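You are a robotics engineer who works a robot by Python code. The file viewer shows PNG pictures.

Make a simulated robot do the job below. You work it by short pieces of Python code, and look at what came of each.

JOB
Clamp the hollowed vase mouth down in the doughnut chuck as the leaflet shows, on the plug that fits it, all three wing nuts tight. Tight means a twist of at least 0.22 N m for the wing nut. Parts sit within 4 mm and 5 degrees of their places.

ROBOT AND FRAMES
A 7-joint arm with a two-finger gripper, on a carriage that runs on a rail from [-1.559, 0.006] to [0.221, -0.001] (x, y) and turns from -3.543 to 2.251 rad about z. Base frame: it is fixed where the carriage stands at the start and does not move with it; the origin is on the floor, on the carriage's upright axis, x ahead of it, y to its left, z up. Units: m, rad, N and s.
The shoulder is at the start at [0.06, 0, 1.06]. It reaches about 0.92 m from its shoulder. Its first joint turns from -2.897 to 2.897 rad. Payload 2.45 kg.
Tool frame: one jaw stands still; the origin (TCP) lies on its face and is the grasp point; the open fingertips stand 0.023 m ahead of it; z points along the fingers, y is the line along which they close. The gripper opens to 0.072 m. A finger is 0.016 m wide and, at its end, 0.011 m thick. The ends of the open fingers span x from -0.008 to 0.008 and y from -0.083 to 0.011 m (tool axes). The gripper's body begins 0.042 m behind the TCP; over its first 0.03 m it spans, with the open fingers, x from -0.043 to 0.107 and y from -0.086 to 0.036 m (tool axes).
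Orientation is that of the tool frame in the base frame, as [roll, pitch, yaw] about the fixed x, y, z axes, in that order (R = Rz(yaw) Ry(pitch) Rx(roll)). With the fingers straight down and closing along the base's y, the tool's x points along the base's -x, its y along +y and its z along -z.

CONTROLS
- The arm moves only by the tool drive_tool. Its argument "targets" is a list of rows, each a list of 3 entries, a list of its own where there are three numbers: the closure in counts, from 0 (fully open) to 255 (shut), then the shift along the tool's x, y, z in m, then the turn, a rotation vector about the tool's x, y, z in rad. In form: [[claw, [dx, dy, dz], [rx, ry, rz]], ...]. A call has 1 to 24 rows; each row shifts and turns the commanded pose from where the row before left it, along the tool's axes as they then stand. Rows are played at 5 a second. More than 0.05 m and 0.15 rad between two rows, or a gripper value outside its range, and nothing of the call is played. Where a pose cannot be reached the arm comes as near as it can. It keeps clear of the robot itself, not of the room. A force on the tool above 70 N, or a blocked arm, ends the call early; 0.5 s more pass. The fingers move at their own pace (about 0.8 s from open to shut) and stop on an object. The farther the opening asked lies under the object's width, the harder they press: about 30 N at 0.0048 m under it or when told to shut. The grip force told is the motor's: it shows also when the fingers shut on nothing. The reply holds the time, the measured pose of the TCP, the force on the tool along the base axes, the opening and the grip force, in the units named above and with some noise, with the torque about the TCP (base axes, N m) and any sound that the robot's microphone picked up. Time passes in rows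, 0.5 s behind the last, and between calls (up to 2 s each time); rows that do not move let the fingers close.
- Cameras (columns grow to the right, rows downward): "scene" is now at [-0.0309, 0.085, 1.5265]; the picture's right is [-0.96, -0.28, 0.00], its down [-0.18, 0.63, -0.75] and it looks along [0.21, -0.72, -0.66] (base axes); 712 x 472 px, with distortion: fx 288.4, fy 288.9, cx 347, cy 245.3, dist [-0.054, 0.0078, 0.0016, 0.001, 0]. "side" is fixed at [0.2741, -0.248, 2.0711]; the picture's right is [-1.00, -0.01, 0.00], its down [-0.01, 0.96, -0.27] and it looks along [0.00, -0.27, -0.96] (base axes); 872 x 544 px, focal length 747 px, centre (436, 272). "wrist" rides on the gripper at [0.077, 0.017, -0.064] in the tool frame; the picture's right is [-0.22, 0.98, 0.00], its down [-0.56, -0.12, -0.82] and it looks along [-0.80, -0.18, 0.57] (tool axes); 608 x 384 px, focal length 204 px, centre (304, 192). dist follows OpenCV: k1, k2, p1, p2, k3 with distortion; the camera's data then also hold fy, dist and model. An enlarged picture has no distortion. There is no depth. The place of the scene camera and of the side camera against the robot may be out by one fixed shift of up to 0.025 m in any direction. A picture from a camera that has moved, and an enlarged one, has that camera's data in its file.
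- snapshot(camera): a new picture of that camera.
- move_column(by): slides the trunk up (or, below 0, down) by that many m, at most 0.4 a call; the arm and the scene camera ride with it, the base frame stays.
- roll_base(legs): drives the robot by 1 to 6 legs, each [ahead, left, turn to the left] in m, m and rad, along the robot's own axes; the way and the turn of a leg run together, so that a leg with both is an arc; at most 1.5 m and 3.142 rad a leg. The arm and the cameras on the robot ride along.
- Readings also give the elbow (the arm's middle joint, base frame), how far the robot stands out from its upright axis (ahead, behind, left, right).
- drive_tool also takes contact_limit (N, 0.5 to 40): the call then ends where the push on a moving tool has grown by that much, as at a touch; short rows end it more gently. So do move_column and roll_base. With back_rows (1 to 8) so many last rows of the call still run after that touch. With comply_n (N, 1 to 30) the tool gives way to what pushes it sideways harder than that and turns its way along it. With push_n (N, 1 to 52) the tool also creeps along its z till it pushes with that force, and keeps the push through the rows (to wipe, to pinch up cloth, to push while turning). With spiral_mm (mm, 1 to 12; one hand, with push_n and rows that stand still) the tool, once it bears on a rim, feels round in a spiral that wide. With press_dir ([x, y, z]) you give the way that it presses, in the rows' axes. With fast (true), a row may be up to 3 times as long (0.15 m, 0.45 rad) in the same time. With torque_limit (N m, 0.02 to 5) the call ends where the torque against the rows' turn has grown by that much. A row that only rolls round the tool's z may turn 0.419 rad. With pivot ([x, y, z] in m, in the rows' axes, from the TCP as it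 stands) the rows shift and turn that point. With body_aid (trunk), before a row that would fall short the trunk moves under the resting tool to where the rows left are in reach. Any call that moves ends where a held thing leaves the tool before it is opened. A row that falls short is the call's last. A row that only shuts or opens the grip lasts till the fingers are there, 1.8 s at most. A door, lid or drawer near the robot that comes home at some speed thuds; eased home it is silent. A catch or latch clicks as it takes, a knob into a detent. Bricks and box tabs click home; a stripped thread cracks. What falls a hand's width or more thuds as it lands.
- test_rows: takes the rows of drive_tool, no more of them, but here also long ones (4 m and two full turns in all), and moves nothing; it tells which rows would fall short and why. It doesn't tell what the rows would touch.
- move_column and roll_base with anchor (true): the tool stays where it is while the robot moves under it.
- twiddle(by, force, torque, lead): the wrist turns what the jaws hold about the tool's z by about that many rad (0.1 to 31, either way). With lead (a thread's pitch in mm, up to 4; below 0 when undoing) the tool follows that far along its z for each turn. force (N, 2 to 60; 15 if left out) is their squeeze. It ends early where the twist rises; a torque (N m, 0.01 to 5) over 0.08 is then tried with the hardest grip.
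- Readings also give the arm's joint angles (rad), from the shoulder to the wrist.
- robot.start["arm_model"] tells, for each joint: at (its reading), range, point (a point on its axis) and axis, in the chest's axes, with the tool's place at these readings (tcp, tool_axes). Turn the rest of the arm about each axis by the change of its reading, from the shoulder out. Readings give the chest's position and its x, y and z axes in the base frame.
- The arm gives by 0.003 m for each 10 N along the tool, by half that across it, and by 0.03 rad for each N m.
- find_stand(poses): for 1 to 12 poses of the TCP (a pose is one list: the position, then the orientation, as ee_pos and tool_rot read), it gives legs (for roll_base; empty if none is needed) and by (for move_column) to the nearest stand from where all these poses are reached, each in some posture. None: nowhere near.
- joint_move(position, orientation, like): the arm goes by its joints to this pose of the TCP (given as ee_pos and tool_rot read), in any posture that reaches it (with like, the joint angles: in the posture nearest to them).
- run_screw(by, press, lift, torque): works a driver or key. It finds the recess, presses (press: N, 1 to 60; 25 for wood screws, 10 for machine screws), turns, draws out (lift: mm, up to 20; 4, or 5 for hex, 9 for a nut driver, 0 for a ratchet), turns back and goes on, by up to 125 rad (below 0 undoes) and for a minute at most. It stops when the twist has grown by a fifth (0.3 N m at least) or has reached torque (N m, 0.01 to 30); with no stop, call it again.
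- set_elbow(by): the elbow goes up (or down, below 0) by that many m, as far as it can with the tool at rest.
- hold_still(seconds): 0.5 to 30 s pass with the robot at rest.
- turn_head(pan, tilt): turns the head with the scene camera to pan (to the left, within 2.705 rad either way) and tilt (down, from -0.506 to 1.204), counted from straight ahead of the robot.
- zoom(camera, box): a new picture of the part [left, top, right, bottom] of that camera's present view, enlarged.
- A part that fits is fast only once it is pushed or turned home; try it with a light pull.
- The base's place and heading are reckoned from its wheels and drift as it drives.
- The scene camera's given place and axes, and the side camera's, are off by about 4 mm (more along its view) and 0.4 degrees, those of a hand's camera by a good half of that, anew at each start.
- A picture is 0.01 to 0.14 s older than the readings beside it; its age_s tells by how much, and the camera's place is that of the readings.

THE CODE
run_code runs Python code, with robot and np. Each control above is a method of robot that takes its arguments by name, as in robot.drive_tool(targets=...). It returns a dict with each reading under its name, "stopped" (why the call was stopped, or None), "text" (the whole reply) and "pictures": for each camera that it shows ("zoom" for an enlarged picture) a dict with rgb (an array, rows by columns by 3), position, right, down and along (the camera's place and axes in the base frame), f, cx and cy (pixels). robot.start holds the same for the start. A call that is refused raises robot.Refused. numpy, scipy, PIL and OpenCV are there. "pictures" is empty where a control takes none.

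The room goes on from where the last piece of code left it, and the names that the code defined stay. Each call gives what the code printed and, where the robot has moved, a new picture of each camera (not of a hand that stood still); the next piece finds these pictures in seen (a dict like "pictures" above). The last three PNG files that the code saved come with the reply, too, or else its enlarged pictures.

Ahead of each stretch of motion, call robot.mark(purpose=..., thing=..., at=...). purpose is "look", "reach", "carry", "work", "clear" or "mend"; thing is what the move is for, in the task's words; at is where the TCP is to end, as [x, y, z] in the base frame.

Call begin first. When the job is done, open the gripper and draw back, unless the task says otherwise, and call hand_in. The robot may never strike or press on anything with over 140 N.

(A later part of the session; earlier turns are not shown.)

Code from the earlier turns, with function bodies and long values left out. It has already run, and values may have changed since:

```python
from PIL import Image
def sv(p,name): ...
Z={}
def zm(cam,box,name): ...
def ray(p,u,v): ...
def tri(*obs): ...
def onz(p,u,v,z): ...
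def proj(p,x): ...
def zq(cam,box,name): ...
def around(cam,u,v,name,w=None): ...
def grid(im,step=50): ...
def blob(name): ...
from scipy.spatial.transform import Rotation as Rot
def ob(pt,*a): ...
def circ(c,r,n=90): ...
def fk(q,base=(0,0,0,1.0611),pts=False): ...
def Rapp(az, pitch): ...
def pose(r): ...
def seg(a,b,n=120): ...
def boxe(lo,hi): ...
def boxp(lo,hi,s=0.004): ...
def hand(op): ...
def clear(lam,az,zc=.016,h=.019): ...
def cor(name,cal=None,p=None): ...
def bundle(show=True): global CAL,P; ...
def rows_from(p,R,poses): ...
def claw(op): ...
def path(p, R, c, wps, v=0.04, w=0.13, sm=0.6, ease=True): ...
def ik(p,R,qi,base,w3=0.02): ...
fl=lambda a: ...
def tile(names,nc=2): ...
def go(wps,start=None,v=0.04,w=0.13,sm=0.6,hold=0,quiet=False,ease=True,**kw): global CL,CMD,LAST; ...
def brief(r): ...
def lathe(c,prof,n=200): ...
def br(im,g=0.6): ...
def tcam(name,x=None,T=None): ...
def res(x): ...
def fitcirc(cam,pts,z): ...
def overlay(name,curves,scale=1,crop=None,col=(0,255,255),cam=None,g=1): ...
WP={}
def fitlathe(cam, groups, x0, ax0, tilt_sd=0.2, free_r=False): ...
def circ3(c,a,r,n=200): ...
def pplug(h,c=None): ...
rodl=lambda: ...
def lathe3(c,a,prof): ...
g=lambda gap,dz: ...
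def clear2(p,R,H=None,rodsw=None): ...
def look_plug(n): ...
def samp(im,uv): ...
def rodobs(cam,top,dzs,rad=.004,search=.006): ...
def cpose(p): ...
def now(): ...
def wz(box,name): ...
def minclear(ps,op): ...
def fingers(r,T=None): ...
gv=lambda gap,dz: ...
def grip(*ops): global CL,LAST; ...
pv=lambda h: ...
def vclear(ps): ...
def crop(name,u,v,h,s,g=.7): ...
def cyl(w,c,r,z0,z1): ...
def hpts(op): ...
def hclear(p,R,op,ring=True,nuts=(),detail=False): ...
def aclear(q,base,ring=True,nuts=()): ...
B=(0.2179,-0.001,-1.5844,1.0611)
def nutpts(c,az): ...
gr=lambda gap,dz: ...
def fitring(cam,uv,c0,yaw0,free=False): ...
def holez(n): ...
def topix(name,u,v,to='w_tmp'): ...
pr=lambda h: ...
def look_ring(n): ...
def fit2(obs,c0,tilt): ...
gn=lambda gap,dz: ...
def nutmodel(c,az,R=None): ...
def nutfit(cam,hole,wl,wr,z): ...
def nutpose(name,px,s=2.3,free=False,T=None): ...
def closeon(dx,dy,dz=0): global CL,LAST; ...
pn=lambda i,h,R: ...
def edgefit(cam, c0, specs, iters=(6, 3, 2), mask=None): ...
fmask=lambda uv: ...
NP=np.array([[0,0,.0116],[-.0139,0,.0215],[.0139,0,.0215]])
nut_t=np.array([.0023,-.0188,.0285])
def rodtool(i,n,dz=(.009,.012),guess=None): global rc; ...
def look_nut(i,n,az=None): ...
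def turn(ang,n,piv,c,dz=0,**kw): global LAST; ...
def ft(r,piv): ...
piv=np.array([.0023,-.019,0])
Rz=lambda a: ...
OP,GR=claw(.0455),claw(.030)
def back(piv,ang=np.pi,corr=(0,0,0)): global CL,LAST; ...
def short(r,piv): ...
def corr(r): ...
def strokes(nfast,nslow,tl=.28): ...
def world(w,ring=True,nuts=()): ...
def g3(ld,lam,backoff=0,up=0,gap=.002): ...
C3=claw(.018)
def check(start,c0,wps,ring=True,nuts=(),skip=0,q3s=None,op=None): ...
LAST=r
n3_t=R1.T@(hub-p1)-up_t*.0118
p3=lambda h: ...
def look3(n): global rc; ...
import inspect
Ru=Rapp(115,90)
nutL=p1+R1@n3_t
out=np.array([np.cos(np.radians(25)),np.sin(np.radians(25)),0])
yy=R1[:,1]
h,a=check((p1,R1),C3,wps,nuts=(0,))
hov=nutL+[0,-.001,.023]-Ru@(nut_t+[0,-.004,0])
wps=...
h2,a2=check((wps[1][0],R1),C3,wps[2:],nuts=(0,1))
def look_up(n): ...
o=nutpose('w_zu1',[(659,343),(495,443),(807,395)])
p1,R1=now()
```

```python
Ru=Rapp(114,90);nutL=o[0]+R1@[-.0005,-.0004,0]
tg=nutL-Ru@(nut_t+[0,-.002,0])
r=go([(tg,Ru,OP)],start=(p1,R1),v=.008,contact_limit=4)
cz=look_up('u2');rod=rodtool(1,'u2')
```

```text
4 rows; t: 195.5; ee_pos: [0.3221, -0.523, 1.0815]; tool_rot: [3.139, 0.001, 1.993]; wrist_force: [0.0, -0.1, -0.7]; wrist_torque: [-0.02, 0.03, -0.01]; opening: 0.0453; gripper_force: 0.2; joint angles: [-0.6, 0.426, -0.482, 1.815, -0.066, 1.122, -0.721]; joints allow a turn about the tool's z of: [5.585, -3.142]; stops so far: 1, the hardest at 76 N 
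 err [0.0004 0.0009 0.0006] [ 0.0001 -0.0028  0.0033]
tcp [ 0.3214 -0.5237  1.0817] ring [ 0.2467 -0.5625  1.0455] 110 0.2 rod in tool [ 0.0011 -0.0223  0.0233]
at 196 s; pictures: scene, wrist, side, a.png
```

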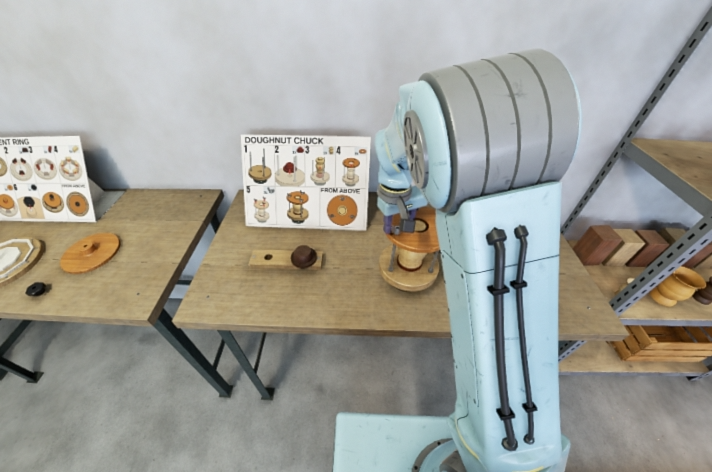

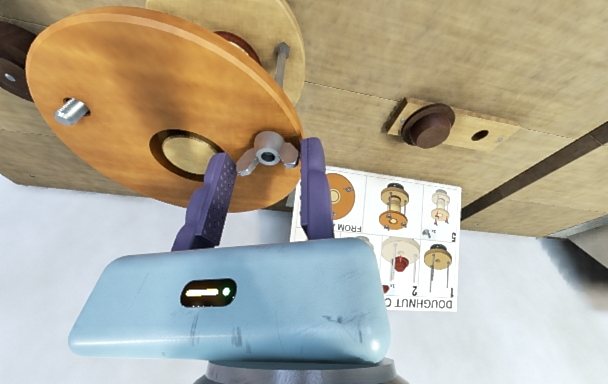

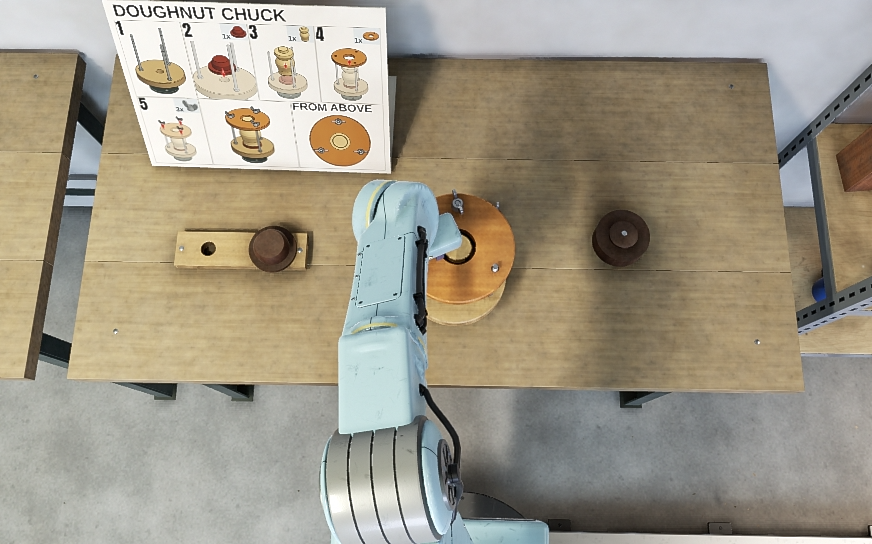

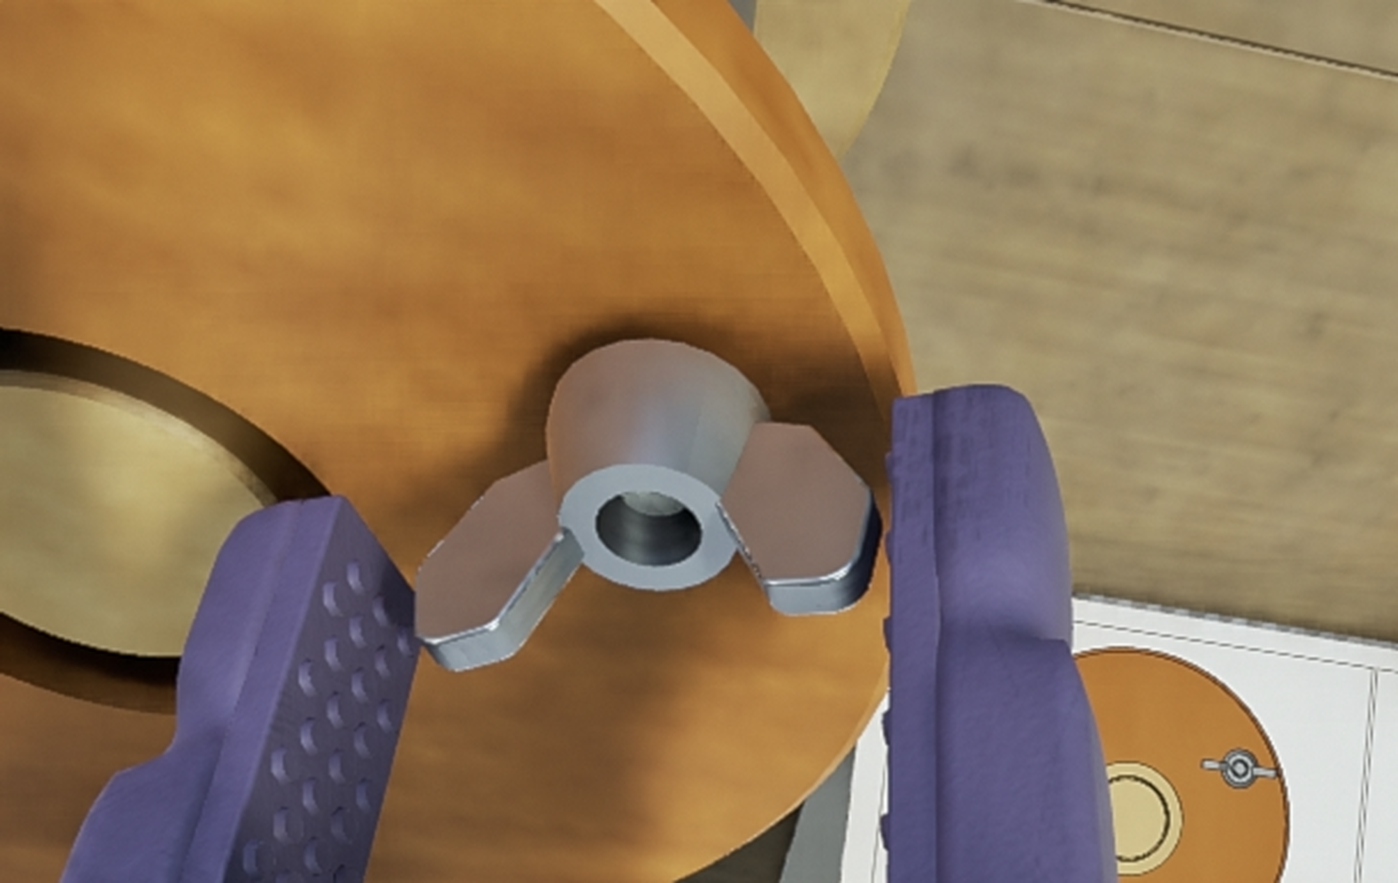

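```python
o=nutpose('w_zu2',[(648,528),(470,648),(808,597)]);print(o)
dx=float(np.clip(o[2][0]-.0023,-.001,.001))*.5
r=closeon(dx,-.0012,.0006);print(short(r,piv))
assert .036<r['opening']<.039
robot.mark(purpose='work',thing='wing nut on the left rod',at=fl(pose(r)[0]-[0,0,.005]))
r=turn(np.pi,21,piv,GR,dz=.0008,torque_limit=.28);print(short(r,piv))
cz=look_up('u3');rod=rodtool(1,'u3')
```

```text
(array([ 0.3012, -0.5306,  1.0514]), 24.07766921573617, array([ 0.002 , -0.0212,  0.0303]), array([ 0.0873,  0.8939, -0.2573, -0.3189,  0.1652, -0.5285]))
t: 197.1; ee_pos: [0.3213, -0.5235, 1.0804]; tool_rot: [3.141, -0.001, 1.991]; wrist_force: [-1.8, -0.2, 0.0]; mean force: [-2.56, -0.39, -0.14]; wrist_torque: [0.01, 0.04, -0.01]; opening: 0.0376; gripper_force: 26.9; joint angles: [-0.597, 0.428, -0.482, 1.815, -0.066, 1.119, -0.723]; joints allow a turn about the tool's z of: [5.585, -3.142]; stops so far: 1, the hardest at 76 N
t 197.1 pos [0.3213, -0.5235, 1.0804] yaw 1.991 op 0.0376 gf 27 F [ 0.6 -1.7 -0. ] twist 0.004 
t 202.1 pos [0.2845, -0.5344, 1.0792] yaw -1.145 op 0.0376 gf 27 F [-1.3  2.4 -0.6] twist -0.040 
tcp [ 0.2814 -0.5326  1.0802] ring [ 0.2456 -0.5575  1.0466] 173 0.18 rod in tool [ 0.0024 -0.0189  0.0206]
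at 202 s; pictures: scene, wrist, side, a.png
```

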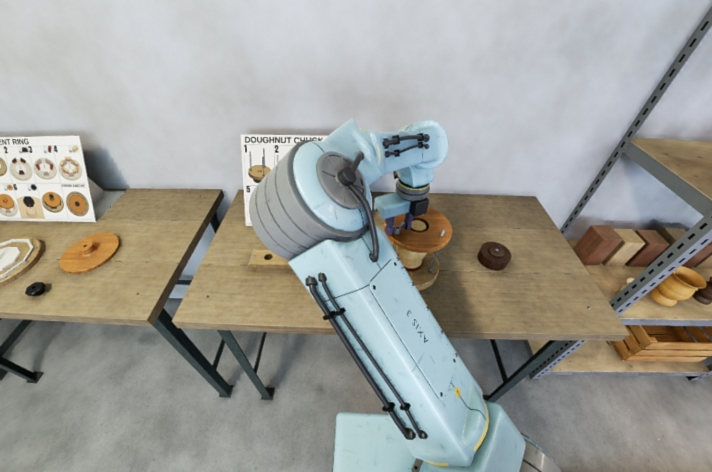

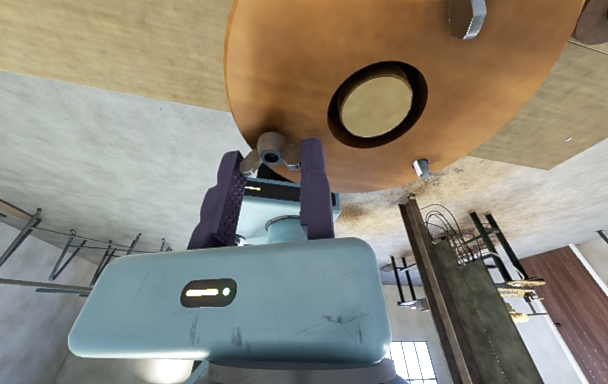

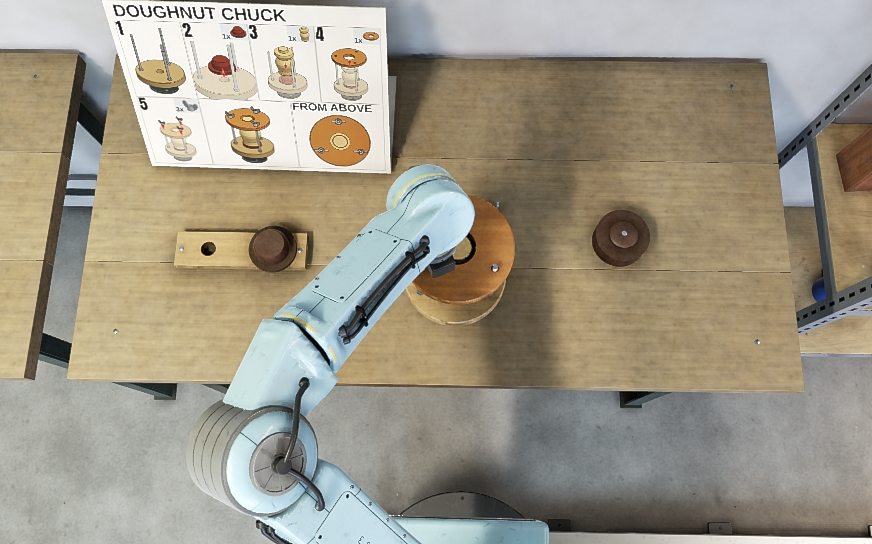

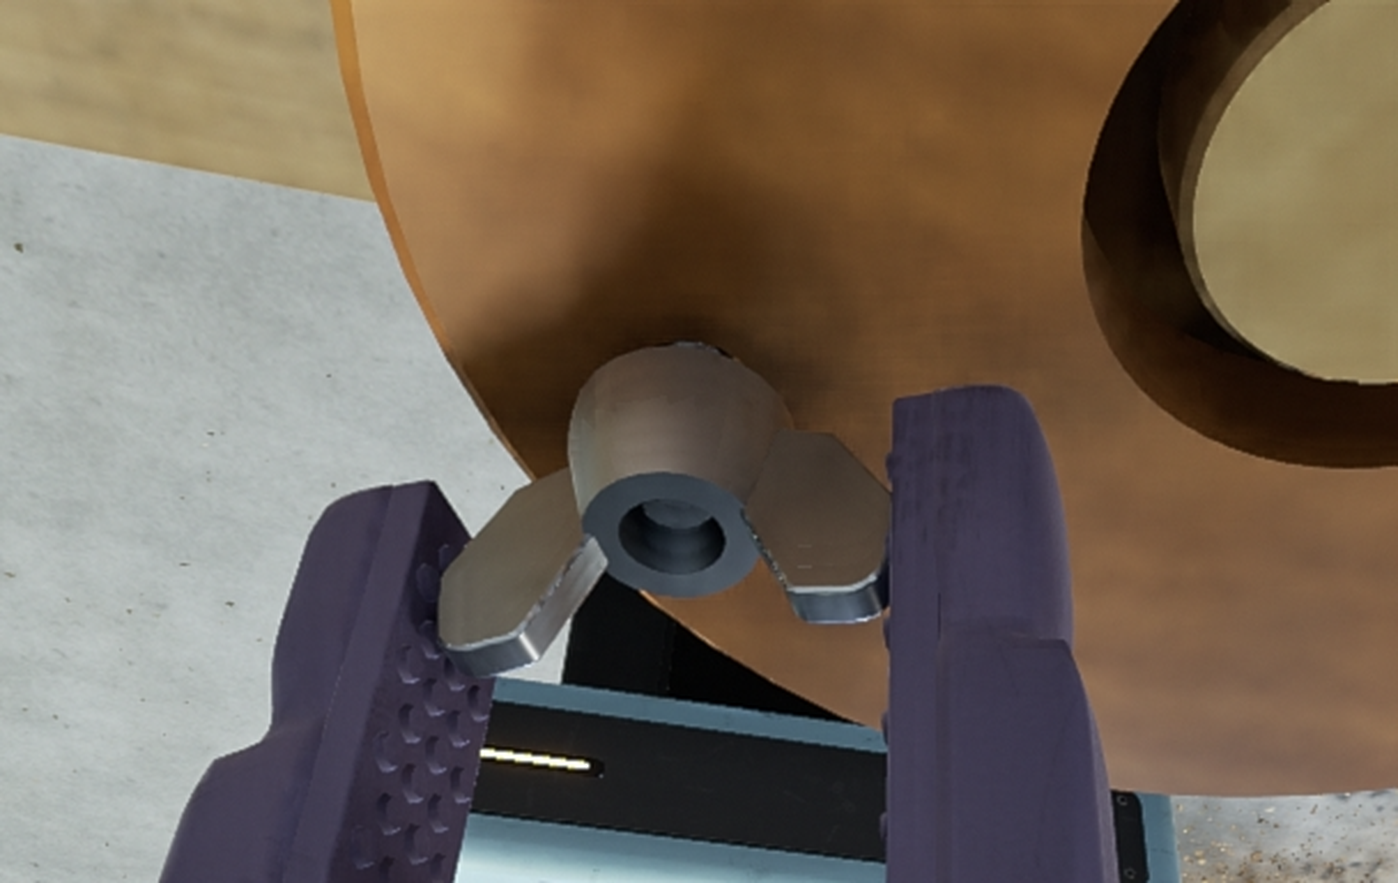

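```python
print(LAST['joint angles'],LAST.get('elbow'))
def strokes(nfast,nslow,tl=.3):
    for k in range(nfast+nslow):
        r=back(piv,corr=corr(LAST));print('back',short(r,piv))
        if r['stopped'] or not .036<r['opening']<.039:return r
        r=turn(np.pi,11,piv,GR,dz=.000625,fast=True,torque_limit=tl) if k<nfast else turn(np.pi,21,piv,GR,dz=.000625,torque_limit=tl)
        print('turn',short(r,piv),'q3',r['joint angles'][2])
        if r['stopped'] or ft(r,piv)[3]<-.16 or abs(r['joint angles'][2])>1.5:return r
    return r
r=strokes(5,0)
cz=look_up('u4');rod=rodtool(1,'u4')
```

```text
[-0.993, 0.822, -1.37, 1.799, 0.41, 1.511, 1.649] [0.4456, -0.2581, 1.33]
back t 204.8 pos [0.32, -0.5232, 1.0803] yaw 1.994 op 0.0376 gf 24 F [-0.5 -0.4  0.1] twist -0.040 
turn t 207.4 pos [0.2839, -0.5357, 1.0797] yaw -1.148 op 0.0376 gf 24 F [-0.4  2.8  0.8] twist -0.019  q3 -1.374
back t 210.4 pos [0.3214, -0.5227, 1.079] yaw 1.996 op 0.0376 gf 24 F [ 1.5 -1.3 -0.7] twist -0.015 
turn t 213.5 pos [0.2842, -0.5331, 1.0784] yaw -1.143 op 0.0376 gf 30 F [-3.2  3.2 -0.3] twist -0.036  q3 -1.361
back t 216.9 pos [0.3221, -0.5233, 1.0785] yaw 2.001 op 0.0376 gf 24 F [ 0.1 -1.3  0.6] twist -0.019 
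turn t 219.9 pos [0.2827, -0.5321, 1.0775] yaw -1.143 op 0.0376 gf 25 F [-2.5  4.6 -0.3] twist -0.043  q3 -1.354
back t 223.4 pos [0.3205, -0.5221, 1.0765] yaw 1.995 op 0.0376 gf 24 F [-1.1 -0.8 -1.4] twist -0.028 
turn t 226.0 pos [0.2837, -0.5332, 1.0772] yaw -1.148 op 0.0376 gf 30 F [ 2.1  2.2 -1.6] twist -0.045  q3 -1.337
back t 228.9 pos [0.3212, -0.523, 1.0764] yaw 1.998 op 0.0376 gf 24 F [-1.2 -2.1 -0.3] twist -0.032 
turn t 231.5 pos [0.2848, -0.5345, 1.0751] yaw -1.145 op 0.0376 gf 24 F [-1.8  2.1  0.3] twist -0.030  q3 -1.323
tcp [ 0.2803 -0.5325  1.0769] ring [ 0.2444 -0.557   1.047 ] 170 0.25 rod in tool [ 0.0019 -0.0188  0.017 ]
at 231 s; pictures: scene, wrist, side, a.png
```

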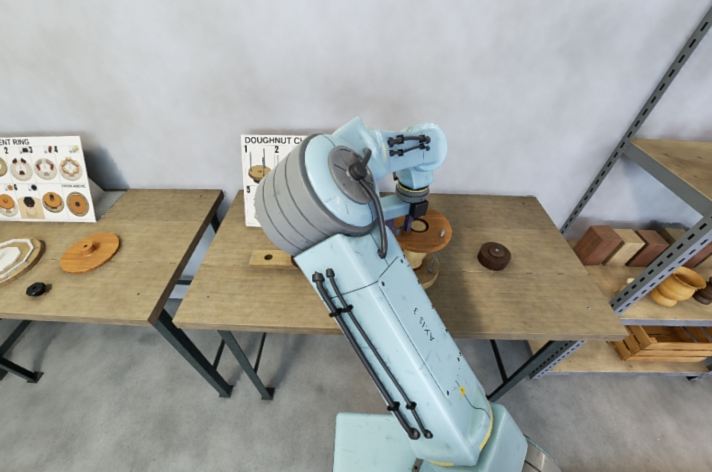

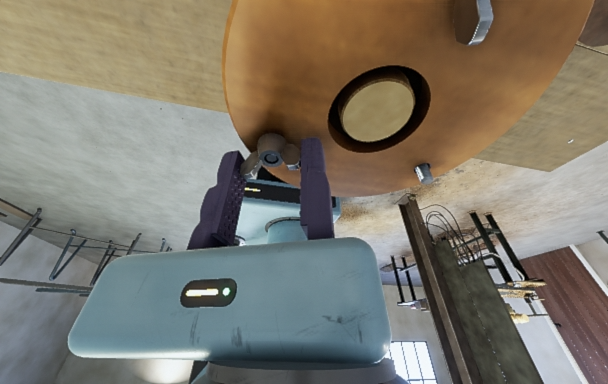

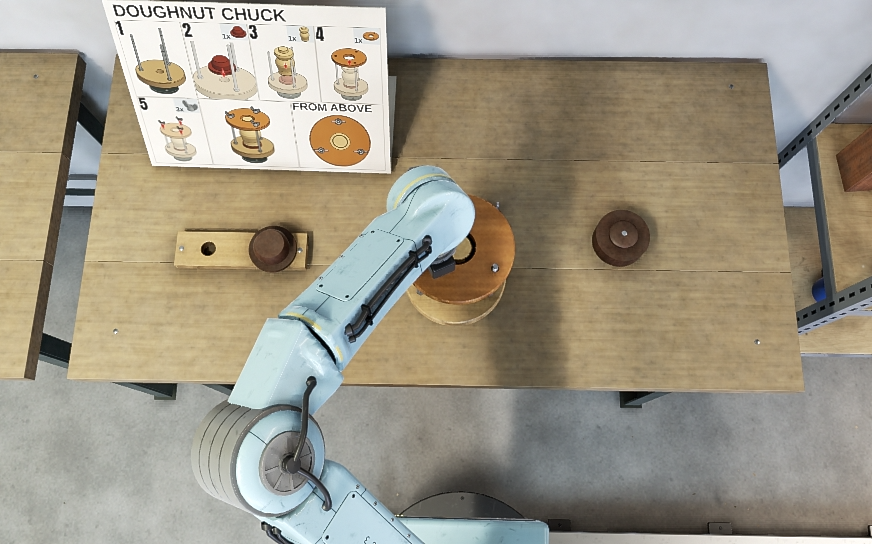

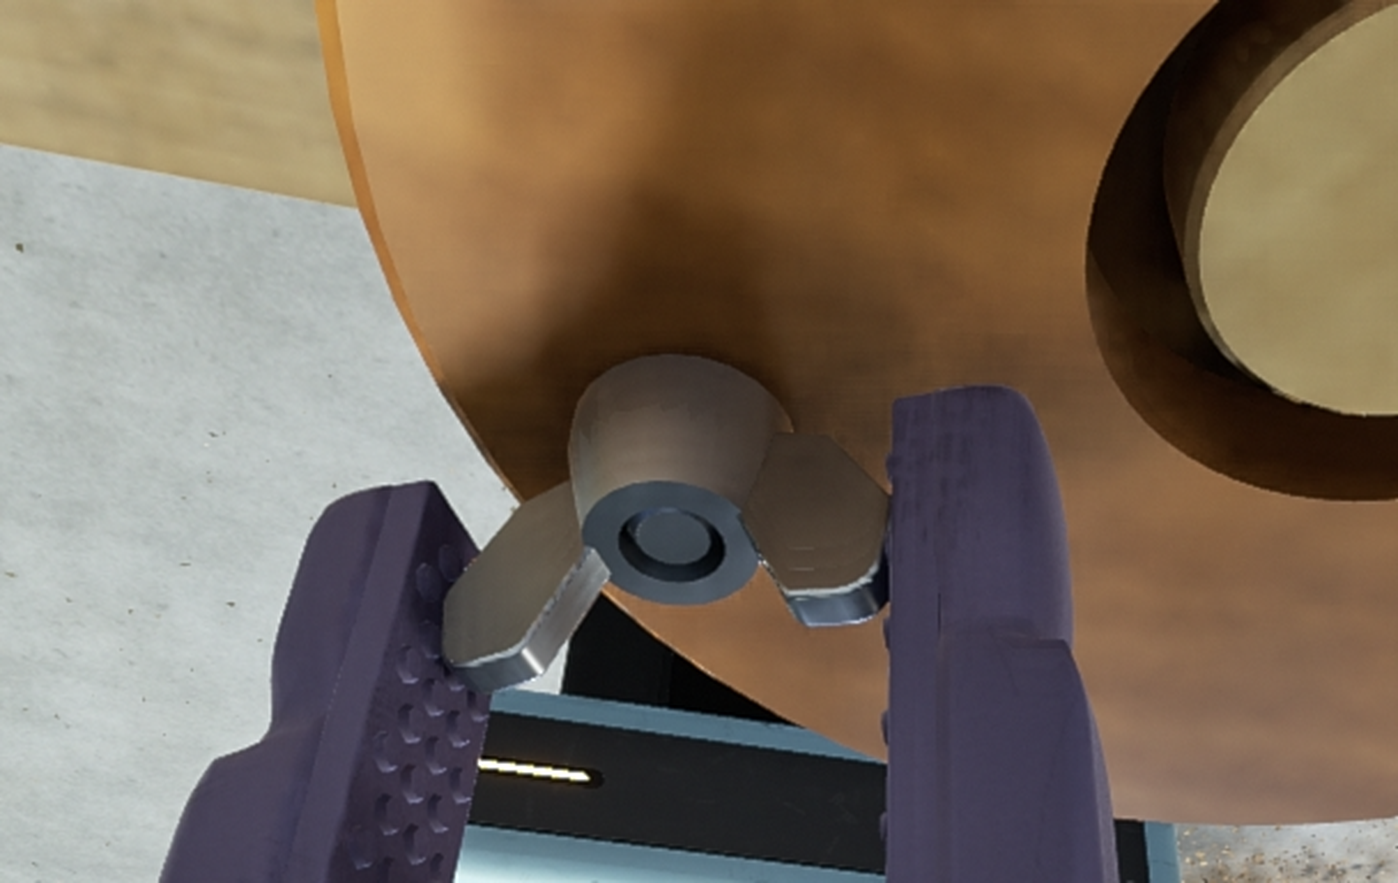

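```python
print(nutpose('w_zu4',[(671,543),(500,672),(835,607)]))
r=strokes(1,0)
cz=look_up('u5');rod=rodtool(1,'u5')
zq('scene',[378,195,458,255],'c_lv5')
Image.fromarray(np.hstack([Z['c_lv1']['rgb'],Z['c_lv5']['rgb']])).save('b.png')
zq('side',[468,185,528,225],'s_n1');Image.fromarray(Z['s_n1']['rgb']).save('c.png')
```

```text
(array([ 0.2983, -0.5265,  1.0488]), -151.8491440058931, array([ 0.0021, -0.0187,  0.0281]), array([ 1.2058,  0.9542, -0.7849, -0.2715, -0.3745, -0.6268]))
back t 234.7 pos [0.3204, -0.5247, 1.0746] yaw 1.998 op 0.0371 gf 29 F [-0.1 -2.6 -0.1] twist 0.039 
turn t 237.7 pos [0.2846, -0.5336, 1.0729] yaw -1.146 op 0.0377 gf 30 F [-5.2 -1.4  1.1] twist -0.058  q3 -1.316
tcp [ 0.281  -0.5319  1.074 ] ring [ 0.2452 -0.5572  1.0456] 170 0.22 rod in tool [ 0.0026 -0.0188  0.0155]
at 238 s; pictures: scene, wrist, side, a.png, b.png, c.png
```

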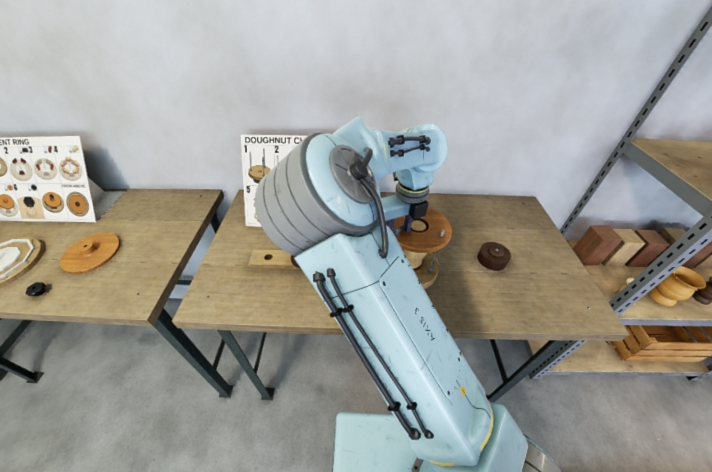

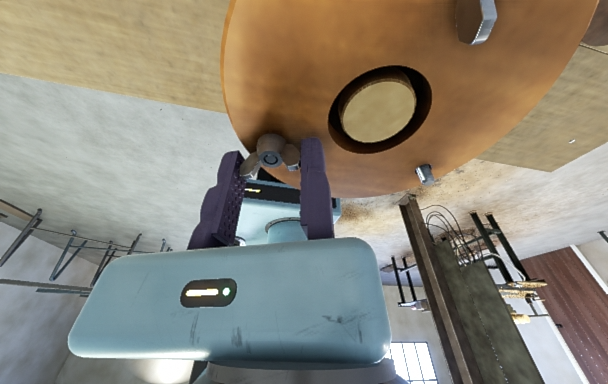

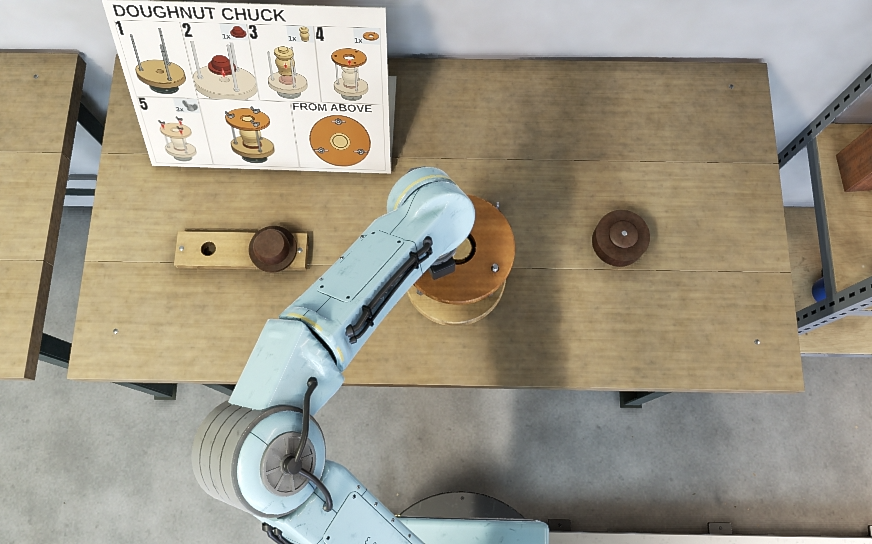

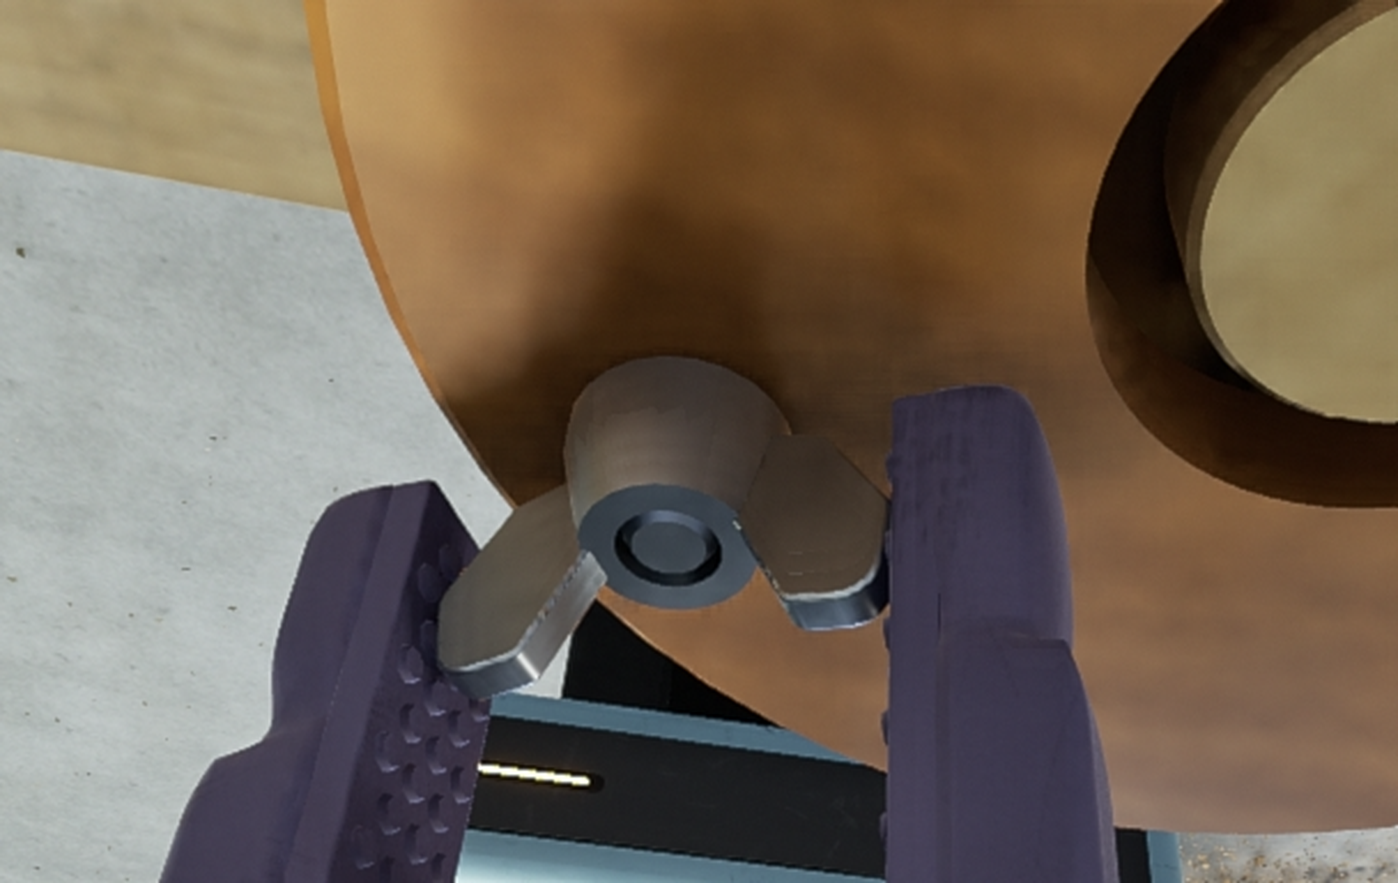

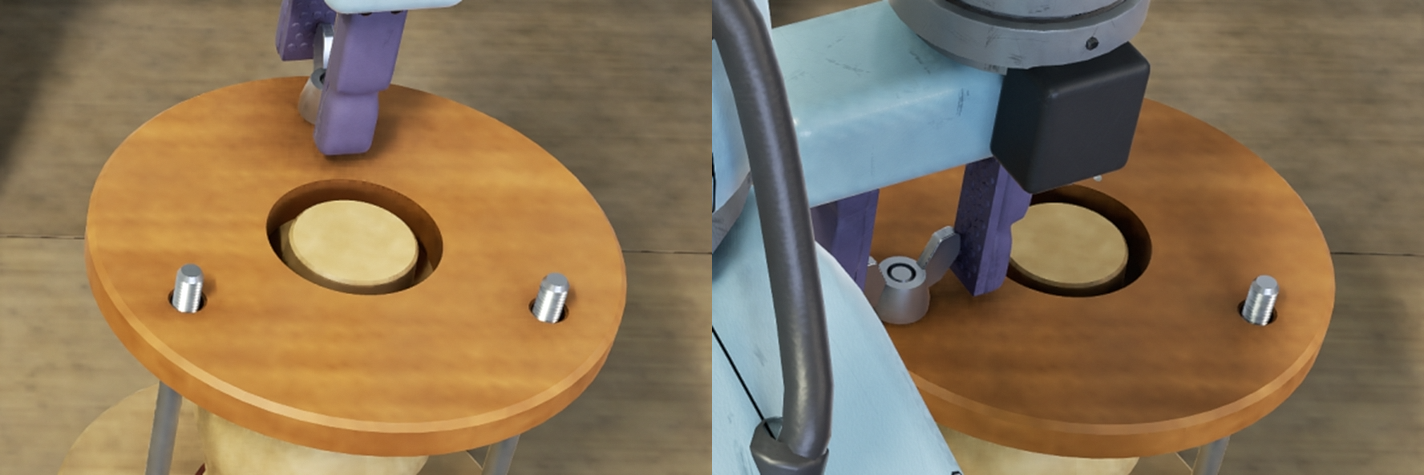

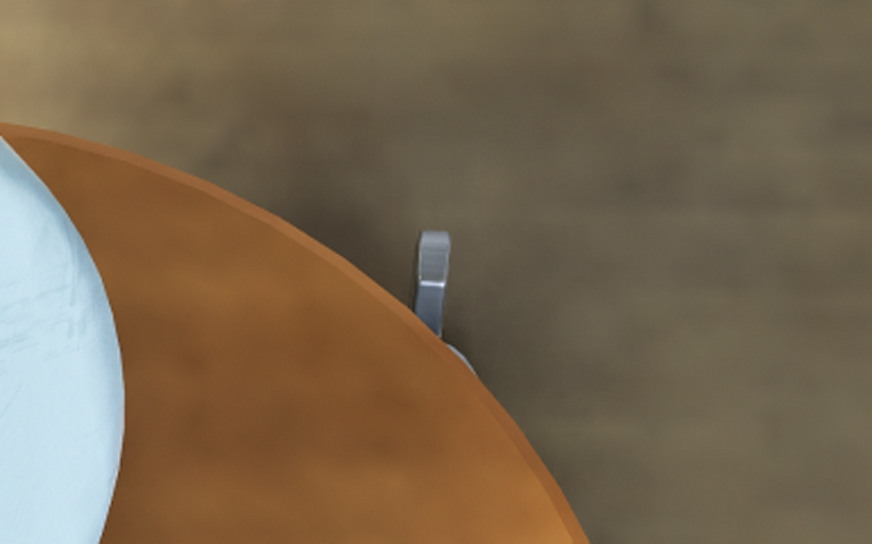

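```python
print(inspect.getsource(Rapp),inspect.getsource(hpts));print(LAST['joint angles'],LAST['text'])
nut=np.array([.176,-.683,.8395])
for pitch in (90,85,80,75,70):
    Rn=Rapp(-4,pitch);pg=nut+[0,0,.016]-Rn@(nut_t-[0,.003,.016])
    s='pitch %d hand %s '%(pitch,hclear(pg,Rn,.0455,True,(0,1),True))
    for q3 in (-1.3,-.9,-.5,0,.4):
        q=np.array(LAST['joint angles']);q[2]=q3;q,e=ik(pg,Rn,q,B,w3=.5);s+=' | %.1f: %s'%(q[2],aclear(q,B,True,(0,1)))
    print(s,np.round(q,2),fk(q,B,True)[2][5])
```

```text
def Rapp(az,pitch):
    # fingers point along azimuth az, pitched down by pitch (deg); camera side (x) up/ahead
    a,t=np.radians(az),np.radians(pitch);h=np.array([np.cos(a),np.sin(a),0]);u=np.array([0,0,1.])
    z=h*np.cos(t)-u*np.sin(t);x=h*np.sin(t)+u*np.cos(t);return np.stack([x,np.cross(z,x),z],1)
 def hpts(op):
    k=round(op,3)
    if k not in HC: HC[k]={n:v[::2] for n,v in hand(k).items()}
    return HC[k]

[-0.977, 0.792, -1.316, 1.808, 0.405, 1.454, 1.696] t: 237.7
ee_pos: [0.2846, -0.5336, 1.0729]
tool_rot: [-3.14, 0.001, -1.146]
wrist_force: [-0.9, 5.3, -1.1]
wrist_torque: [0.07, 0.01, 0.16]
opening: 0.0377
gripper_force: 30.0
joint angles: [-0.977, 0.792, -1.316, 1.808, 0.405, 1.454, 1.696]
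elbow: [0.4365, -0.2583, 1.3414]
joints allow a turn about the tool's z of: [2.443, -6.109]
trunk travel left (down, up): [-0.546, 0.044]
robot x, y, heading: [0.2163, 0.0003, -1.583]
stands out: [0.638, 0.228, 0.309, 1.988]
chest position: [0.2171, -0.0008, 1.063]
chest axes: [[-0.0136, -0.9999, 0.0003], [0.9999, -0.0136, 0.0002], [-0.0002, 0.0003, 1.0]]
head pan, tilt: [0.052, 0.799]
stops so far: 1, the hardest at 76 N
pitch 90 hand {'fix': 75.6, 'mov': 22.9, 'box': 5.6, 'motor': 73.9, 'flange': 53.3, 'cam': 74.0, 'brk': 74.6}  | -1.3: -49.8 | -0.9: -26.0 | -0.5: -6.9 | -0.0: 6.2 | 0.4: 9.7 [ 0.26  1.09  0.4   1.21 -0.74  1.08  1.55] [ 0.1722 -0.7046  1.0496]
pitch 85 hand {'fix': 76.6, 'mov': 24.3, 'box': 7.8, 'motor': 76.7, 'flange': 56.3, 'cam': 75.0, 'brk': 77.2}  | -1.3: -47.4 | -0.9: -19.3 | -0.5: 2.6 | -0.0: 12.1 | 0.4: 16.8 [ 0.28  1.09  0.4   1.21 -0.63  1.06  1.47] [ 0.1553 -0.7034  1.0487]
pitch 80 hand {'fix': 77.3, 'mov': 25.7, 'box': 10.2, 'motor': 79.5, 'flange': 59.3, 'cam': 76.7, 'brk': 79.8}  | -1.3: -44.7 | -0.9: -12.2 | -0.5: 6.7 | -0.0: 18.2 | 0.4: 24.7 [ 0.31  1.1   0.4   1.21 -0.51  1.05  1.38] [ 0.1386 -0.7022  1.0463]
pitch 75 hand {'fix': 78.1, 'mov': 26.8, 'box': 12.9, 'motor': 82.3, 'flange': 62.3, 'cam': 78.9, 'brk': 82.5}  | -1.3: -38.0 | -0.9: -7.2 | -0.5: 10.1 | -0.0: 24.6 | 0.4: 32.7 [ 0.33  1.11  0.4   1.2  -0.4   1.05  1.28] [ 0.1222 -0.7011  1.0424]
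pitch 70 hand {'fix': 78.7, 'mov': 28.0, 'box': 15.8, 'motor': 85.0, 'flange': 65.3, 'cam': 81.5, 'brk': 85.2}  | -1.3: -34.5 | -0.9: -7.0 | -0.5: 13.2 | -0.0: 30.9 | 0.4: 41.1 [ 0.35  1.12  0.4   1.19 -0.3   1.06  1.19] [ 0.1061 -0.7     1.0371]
at 238 s; pictures: none, as the robot has not moved
```

```python
for pitch in (90,100,105,110,115,120):
    Rn=Rapp(176,pitch);pg=nut+[0,0,.016]-Rn@(nut_t-[0,.003,.016])
    s='pitch %d hand %s '%(pitch,hclear(pg,Rn,.0455,True,(0,1),True))
    s+=' minz %.3f'%min((v@Rn.T+pg)[:,2].min() for k,v in hpts(.0455).items())
    for q3 in (-.9,-.5,0,.4):
        q=np.array(LAST['joint angles']);q[2]=q3;q[6]=-1.8;q,e=ik(pg,Rn,q,B,w3=.5);s+=' | %.1f: %s (q7 %.2f)'%(q[2],aclear(q,B,True,(0,1)),q[6])
    print(s,np.round(q,2),fk(q,B,True)[2][5])
p1,R1=now()
Rn=Rapp(176,110);pg=nut+[0,0,.016]-Rn@(nut_t-[0,.003,.016])
t=robot.test_rows(targets=rows_from(p1,R1,[(p1+[0,0,.04],R1,OP),(p1+[-.08,-.05,.06],Rapp(50,90),OP),(pg+[0,0,.24],Rapp(176,100),OP),(pg,Rn,OP)]));print(t)
```

```text
pitch 90 hand {'fix': 22.5, 'mov': 75.3, 'box': 7.2, 'motor': 8.3, 'flange': 31.5, 'cam': 76.9, 'brk': 53.1}  minz 0.845 | -0.9: -31.6 (q7 -2.55) | -0.5: -22.2 (q7 -2.23) | -0.0: -22.2 (q7 -1.79) | 0.4: -22.2 (q7 -1.47) [ 0.28  1.    0.4   1.44 -0.72  0.93 -1.47] [ 0.1798 -0.6614  1.0496]
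pitch 100 hand {'fix': 25.0, 'mov': 77.0, 'box': 13.1, 'motor': 15.7, 'flange': 34.8, 'cam': 83.8, 'brk': 59.2}  minz 0.844 | -0.9: -19.3 (q7 -2.72) | -0.5: -9.4 (q7 -2.45) | -0.0: -2.5 (q7 -2.04) | 0.4: -2.5 (q7 -1.69) [ 0.34  1.    0.4   1.44 -0.47  0.89 -1.69] [ 0.1461 -0.6591  1.047 ]
pitch 105 hand {'fix': 26.3, 'mov': 77.6, 'box': 16.1, 'motor': 19.1, 'flange': 36.6, 'cam': 87.6, 'brk': 62.5}  minz 0.844 | -0.9: -16.1 (q7 -2.80) | -0.5: -3.2 (q7 -2.55) | -0.0: 6.8 (q7 -2.16) | 0.4: 9.1 (q7 -1.81) [ 0.36  1.01  0.4   1.43 -0.34  0.89 -1.81] [ 0.1296 -0.6579  1.0436]
pitch 110 hand {'fix': 27.3, 'mov': 78.2, 'box': 19.0, 'motor': 22.3, 'flange': 38.6, 'cam': 91.6, 'brk': 66.0}  minz 0.844 | -0.9: -13.5 (q7 -2.88) | -0.5: 2.7 (q7 -2.64) | -0.0: 15.9 (q7 -2.27) | 0.4: 21.3 (q7 -1.92) [ 0.39  1.02  0.4   1.42 -0.23  0.9  -1.92] [ 0.1134 -0.6568  1.0387]
pitch 115 hand {'fix': 28.2, 'mov': 78.6, 'box': 22.0, 'motor': 25.3, 'flange': 40.9, 'cam': 95.7, 'brk': 69.5}  minz 0.844 | -0.9: -11.7 (q7 -2.96) | -0.5: 8.2 (q7 -2.72) | -0.0: 24.9 (q7 -2.38) | 0.4: 33.8 (q7 -2.04) [ 0.41  1.04  0.4   1.41 -0.12  0.92 -2.04] [ 0.0978 -0.6557  1.0324]
pitch 120 hand {'fix': 29.2, 'mov': 79.0, 'box': 25.1, 'motor': 28.2, 'flange': 43.5, 'cam': 99.6, 'brk': 73.2}  minz 0.844 | -0.9: -8.8 (q7 -3.00) | -0.5: 12.9 (q7 -2.80) | -0.0: 33.8 (q7 -2.48) | 0.4: 45.5 (q7 -2.15) [ 0.44  1.06  0.4   1.4  -0.02  0.96 -2.15] [ 0.0827 -0.6546  1.0247]
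{'stopped': None, 'text': 'every row is in reach', 'every row is in reach': '', 'pictures': {}}
at 238 s; pictures: scene, wrist, side
```

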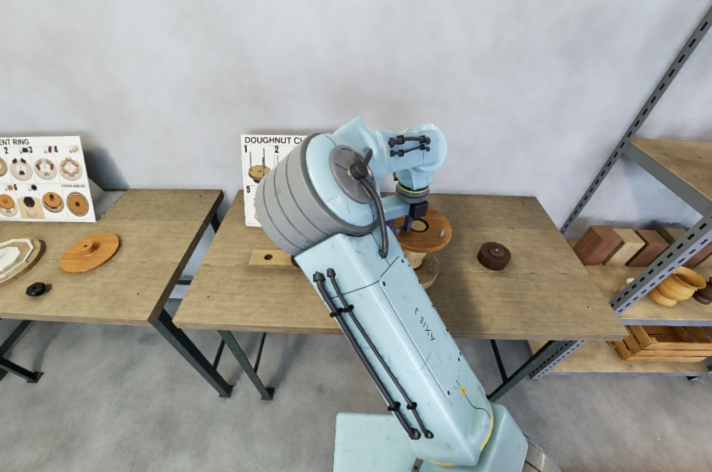

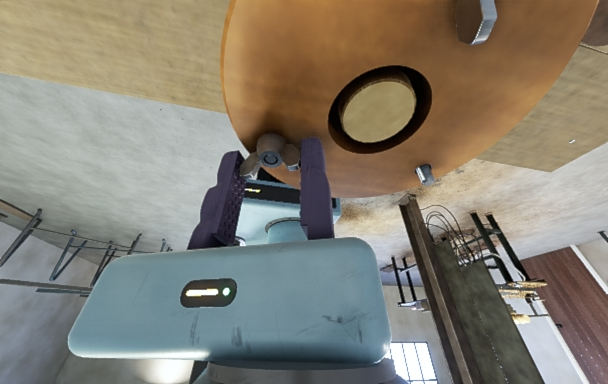

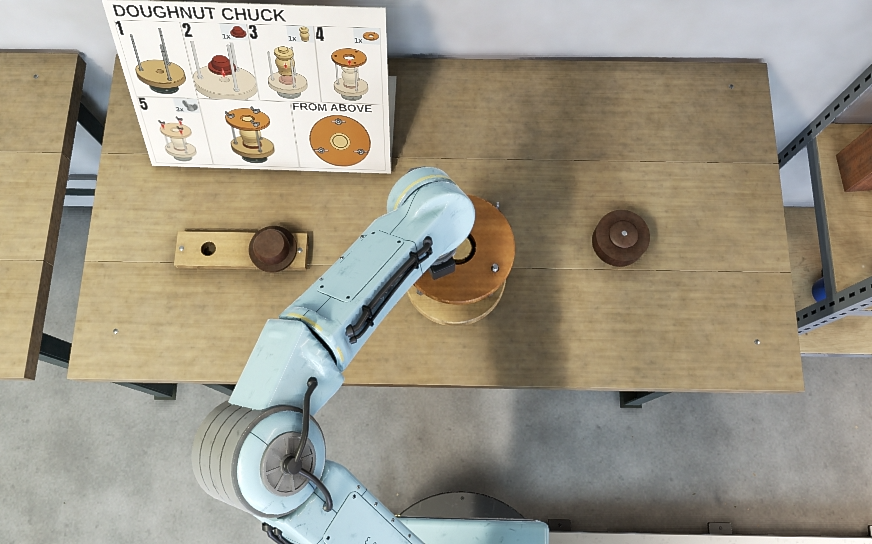

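```python
p1,R1=now()
Rn=Rapp(-4,72);ct=np.array([.0023,-.0188,.0125])
g1=lambda gap,back_:nut+[0,0,.016]-Rn@(ct+[0,-gap,back_])
up=p1+R1@[0,.003,0]+[0,0,.05]
hv=g1(.004,.22)+[-.0,-.01,0];print(up,hv)
q0,e=ik(up,R1,LAST['joint angles'],B,w3=.5)
qq=q0.copy();qq[2]=.25;qh,e=ik(hv,Rn,qq,B,w3=.5);print(q0,qh,e)
for s in np.linspace(0,1,11):
    q=q0+(qh-q0)*s;p,R=fk(q,B);print(round(s,1),p,hclear(p,R,.0455,True,(0,1)),aclear(q,B,True,(0,1)))
ps=path(hv,Rn,OP,[(g1(.004,.10)+[-.005,-.008,0],Rn,OP),(g1(.004,.03),Rn,OP),(g1(.003,0),Rn,OP)],v=.02)
q=qh
for p,R,c in ps:
    q,e=ik(p,R,q,B,w3=.5);print(p,hclear(p,R,.0455,True,(0,1)),aclear(q,B,True,(0,1)),np.round(q,2))
print(P)
```

```text
[ 0.2782 -0.5331  1.124 ] [ 0.1006 -0.7106  1.0759]
[-0.9752  0.6881 -1.316   1.7306  0.2487  1.5318  1.7537] [ 1.331  -0.2558  1.5225  1.3274  1.5873  2.8623  3.002 ] 1.2605137919802425
0.0 [0.0034 0.2899 1.1977] 783.4 723.8
0.1 [0.0265 0.256  1.2533] 770.1 721.6
0.2 [0.0697 0.2103 1.3267] 741.6 706.5
0.3 [0.1324 0.1423 1.4027] 701.2 675.4
0.4 [0.2042 0.0428 1.4629] 645.2 626.0
0.5 [ 0.2668 -0.0891  1.4905] 567.4 553.2
0.6 [ 0.3002 -0.2419  1.4743] 463.0 460.2
0.7 [ 0.2923 -0.3935  1.4124] 339.9 351.8
0.8 [ 0.2443 -0.5193  1.3127] 224.3 234.3
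0.9 [ 0.1696 -0.6022  1.1903] 112.8 123.7
1.0 [ 0.0857 -0.6387  1.0633] 84.9 56.4
[ 0.103  -0.7106  1.0671] 72.3 59.6 [ 1.34 -0.23  1.6   1.32  1.57  2.86  3.  ]
[ 0.108  -0.7107  1.0494] 68.2 48.1 [ 1.33 -0.25  1.61  1.34  1.59  2.86  3.  ]
[ 0.113  -0.7108  1.0317] 66.5 36.4 [ 1.32 -0.28  1.62  1.35  1.61  2.86  3.  ]
[ 0.1179 -0.7109  1.014 ] 59.2 24.0 [ 1.31 -0.31  1.63  1.37  1.63  2.86  3.  ]
[ 0.1229 -0.711   0.9963] 51.3 12.1 [ 1.31 -0.33  1.64  1.38  1.66  2.86  3.  ]
[ 0.1278 -0.7111  0.9786] 47.0 0.9 [ 1.3  -0.36  1.65  1.39  1.68  2.86  3.  ]
[ 0.1332 -0.7108  0.961 ] 45.5 -10.6 [ 1.29 -0.39  1.66  1.4   1.71  2.86  3.  ]
[ 0.1397 -0.7094  0.9439] 43.7 -23.6 [ 1.28 -0.41  1.68  1.41  1.73  2.86  3.  ]
[ 0.1465 -0.7078  0.9269] 38.0 -36.5 [ 1.27 -0.44  1.69  1.43  1.76  2.86  3.  ]
[ 0.1532 -0.7061  0.9099] 32.2 -49.5 [ 1.26 -0.46  1.7   1.44  1.78  2.86  3.  ]
[ 0.1598 -0.7048  0.8928] 28.6 -59.2 [ 1.25 -0.49  1.71  1.45  1.81  2.86  3.  ]
[ 0.1656 -0.7044  0.8754] 22.3 -61.8 [ 1.24 -0.51  1.73  1.45  1.84  2.86  3.  ]
[ 0.1684 -0.7043  0.8667] 14.6 -66.6 [ 1.24 -0.53  1.73  1.46  1.85  2.86  3.  ]
{'brown': array([ 0.5518, -0.615 ,  0.8879]), 'h1': array([-0.0072, -0.6963,  0.8871]), 'h2': array([ 0.0031, -0.5893,  0.8871]), 'h3': array([-0.0945, -0.634 ,  0.8872]), 'hole': array([ 0.2476, -0.5618,  0.9079]), 'k1': array([-0.2515, -0.4683,  0.8393]), 'k2': array([-0.255 , -0.9378,  0.8393]), 'k3': array([ 0.8072, -0.476 ,  0.8393]), 'nut1': array([ 0.1749, -0.6845,  0.8506]), 'nut2': array([-0.1303, -0.6765,  0.8506]), 'pin': array([-0.0329, -0.64  ,  0.8832]), 'red': array([ 0.6742, -0.6963,  0.8831]), 'rh': array([ 0.6617, -0.6149,  0.8567]), 'rodF': array([ 0.2474, -0.6248,  1.0557]), 'rodL': array([ 0.3016, -0.5321,  1.0557]), 'rodR': array([ 0.1942, -0.5312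,  1.0558]), 'rp1': array([ 0.7064, -0.6153,  0.8576]), 'rp2': array([ 0.5068, -0.6138,  0.8576]), 'vase': array([ 0.3497, -0.6881,  0.9637])}
at 238 s; pictures: none, as the robot has not moved
```

```python
print(robot.start['arm_model'])
import types
used=set()
for k,f in list(globals().items()):
    if isinstance(f,types.FunctionType) and f.__globals__ is globals():
        def names(c):
            s=set(c.co_names)
            for x in c.co_consts:
                if isinstance(x,types.CodeType):s|=names(x)
            return s
        used|={n for n in names(f.__code__) if n in globals() and not callable(globals()[n]) and not isinstance(globals()[n],types.ModuleType)}
print(sorted(used))
```

```text
{'at': [0.52081, -0.50492, -1.61251, 1.79245, -1.00182, 1.62141, -2.50333], 'range': [[-2.86234, 2.86234], [-1.46608, 2.05949], [-2.56563, 2.56563], [0.03491, 2.56563], [-2.86234, 2.86234], [-2.86234, 2.86234], [-3.00197, 3.00197]], 'point': [[0.06, 0.0, -0.1684], [0.06, 0.0, 0.0], [0.0089, 0.0293, 0.1066], [-0.1306, 0.0652, 0.3544], [-0.1946, -0.0243, 0.365], [-0.288, -0.2184, 0.3182], [-0.288, -0.2184, 0.2482]], 'axis': [[0.0, 0.0, -1.0], [0.4975, 0.8674, 0.0], [-0.4197, 0.2407, 0.8752], [0.7378, -0.4712, 0.4834], [-0.4235, -0.8807, -0.212], [0.5158, -0.6955, -0.5001], [-0.0001, -0.0001, -1.0]], 'slides': [False, False, False, False, False, False, False], 'tcp': [-0.288, -0.2184, 0.1366], 'tool_axes': [[-1.0, 0.0, 0.0001], [0.0, 1.0, -0.0001], [-0.0001, -0.0001, -1.0]]}
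['AM', 'AX', 'B', 'CAL', 'CC', 'CL', 'CMD', 'CT', 'EP0', 'GR', 'H', 'HC', 'KN', 'LAST', 'N3', 'NP', 'OBS', 'OP', 'P', 'PLUG', 'PT', 'QR', 'RC0', 'RD', 'RING', 'ROD', 'RODS', 'Rg', 'Rl', 'Rn', 'Rp', 'Rr', 'Rs', 'Rv', 'SAMEZ', 'T', 'TC', 'WA', 'WING', 'WP', 'Z', 'ct', 'holes_t', 'ln', 'n3_t', 'nut', 'nut_t', 'piv', 'plug_a', 'plug_t', 'q0', 'rc', 'red', 'ring', 'ring_R', 'ring_t', 'robot', 'rods', 'rw', 'up_t', 'vase', 'vase_t', 'x', 'xc']
at 238 s; pictures: none, as the robot has not moved
```

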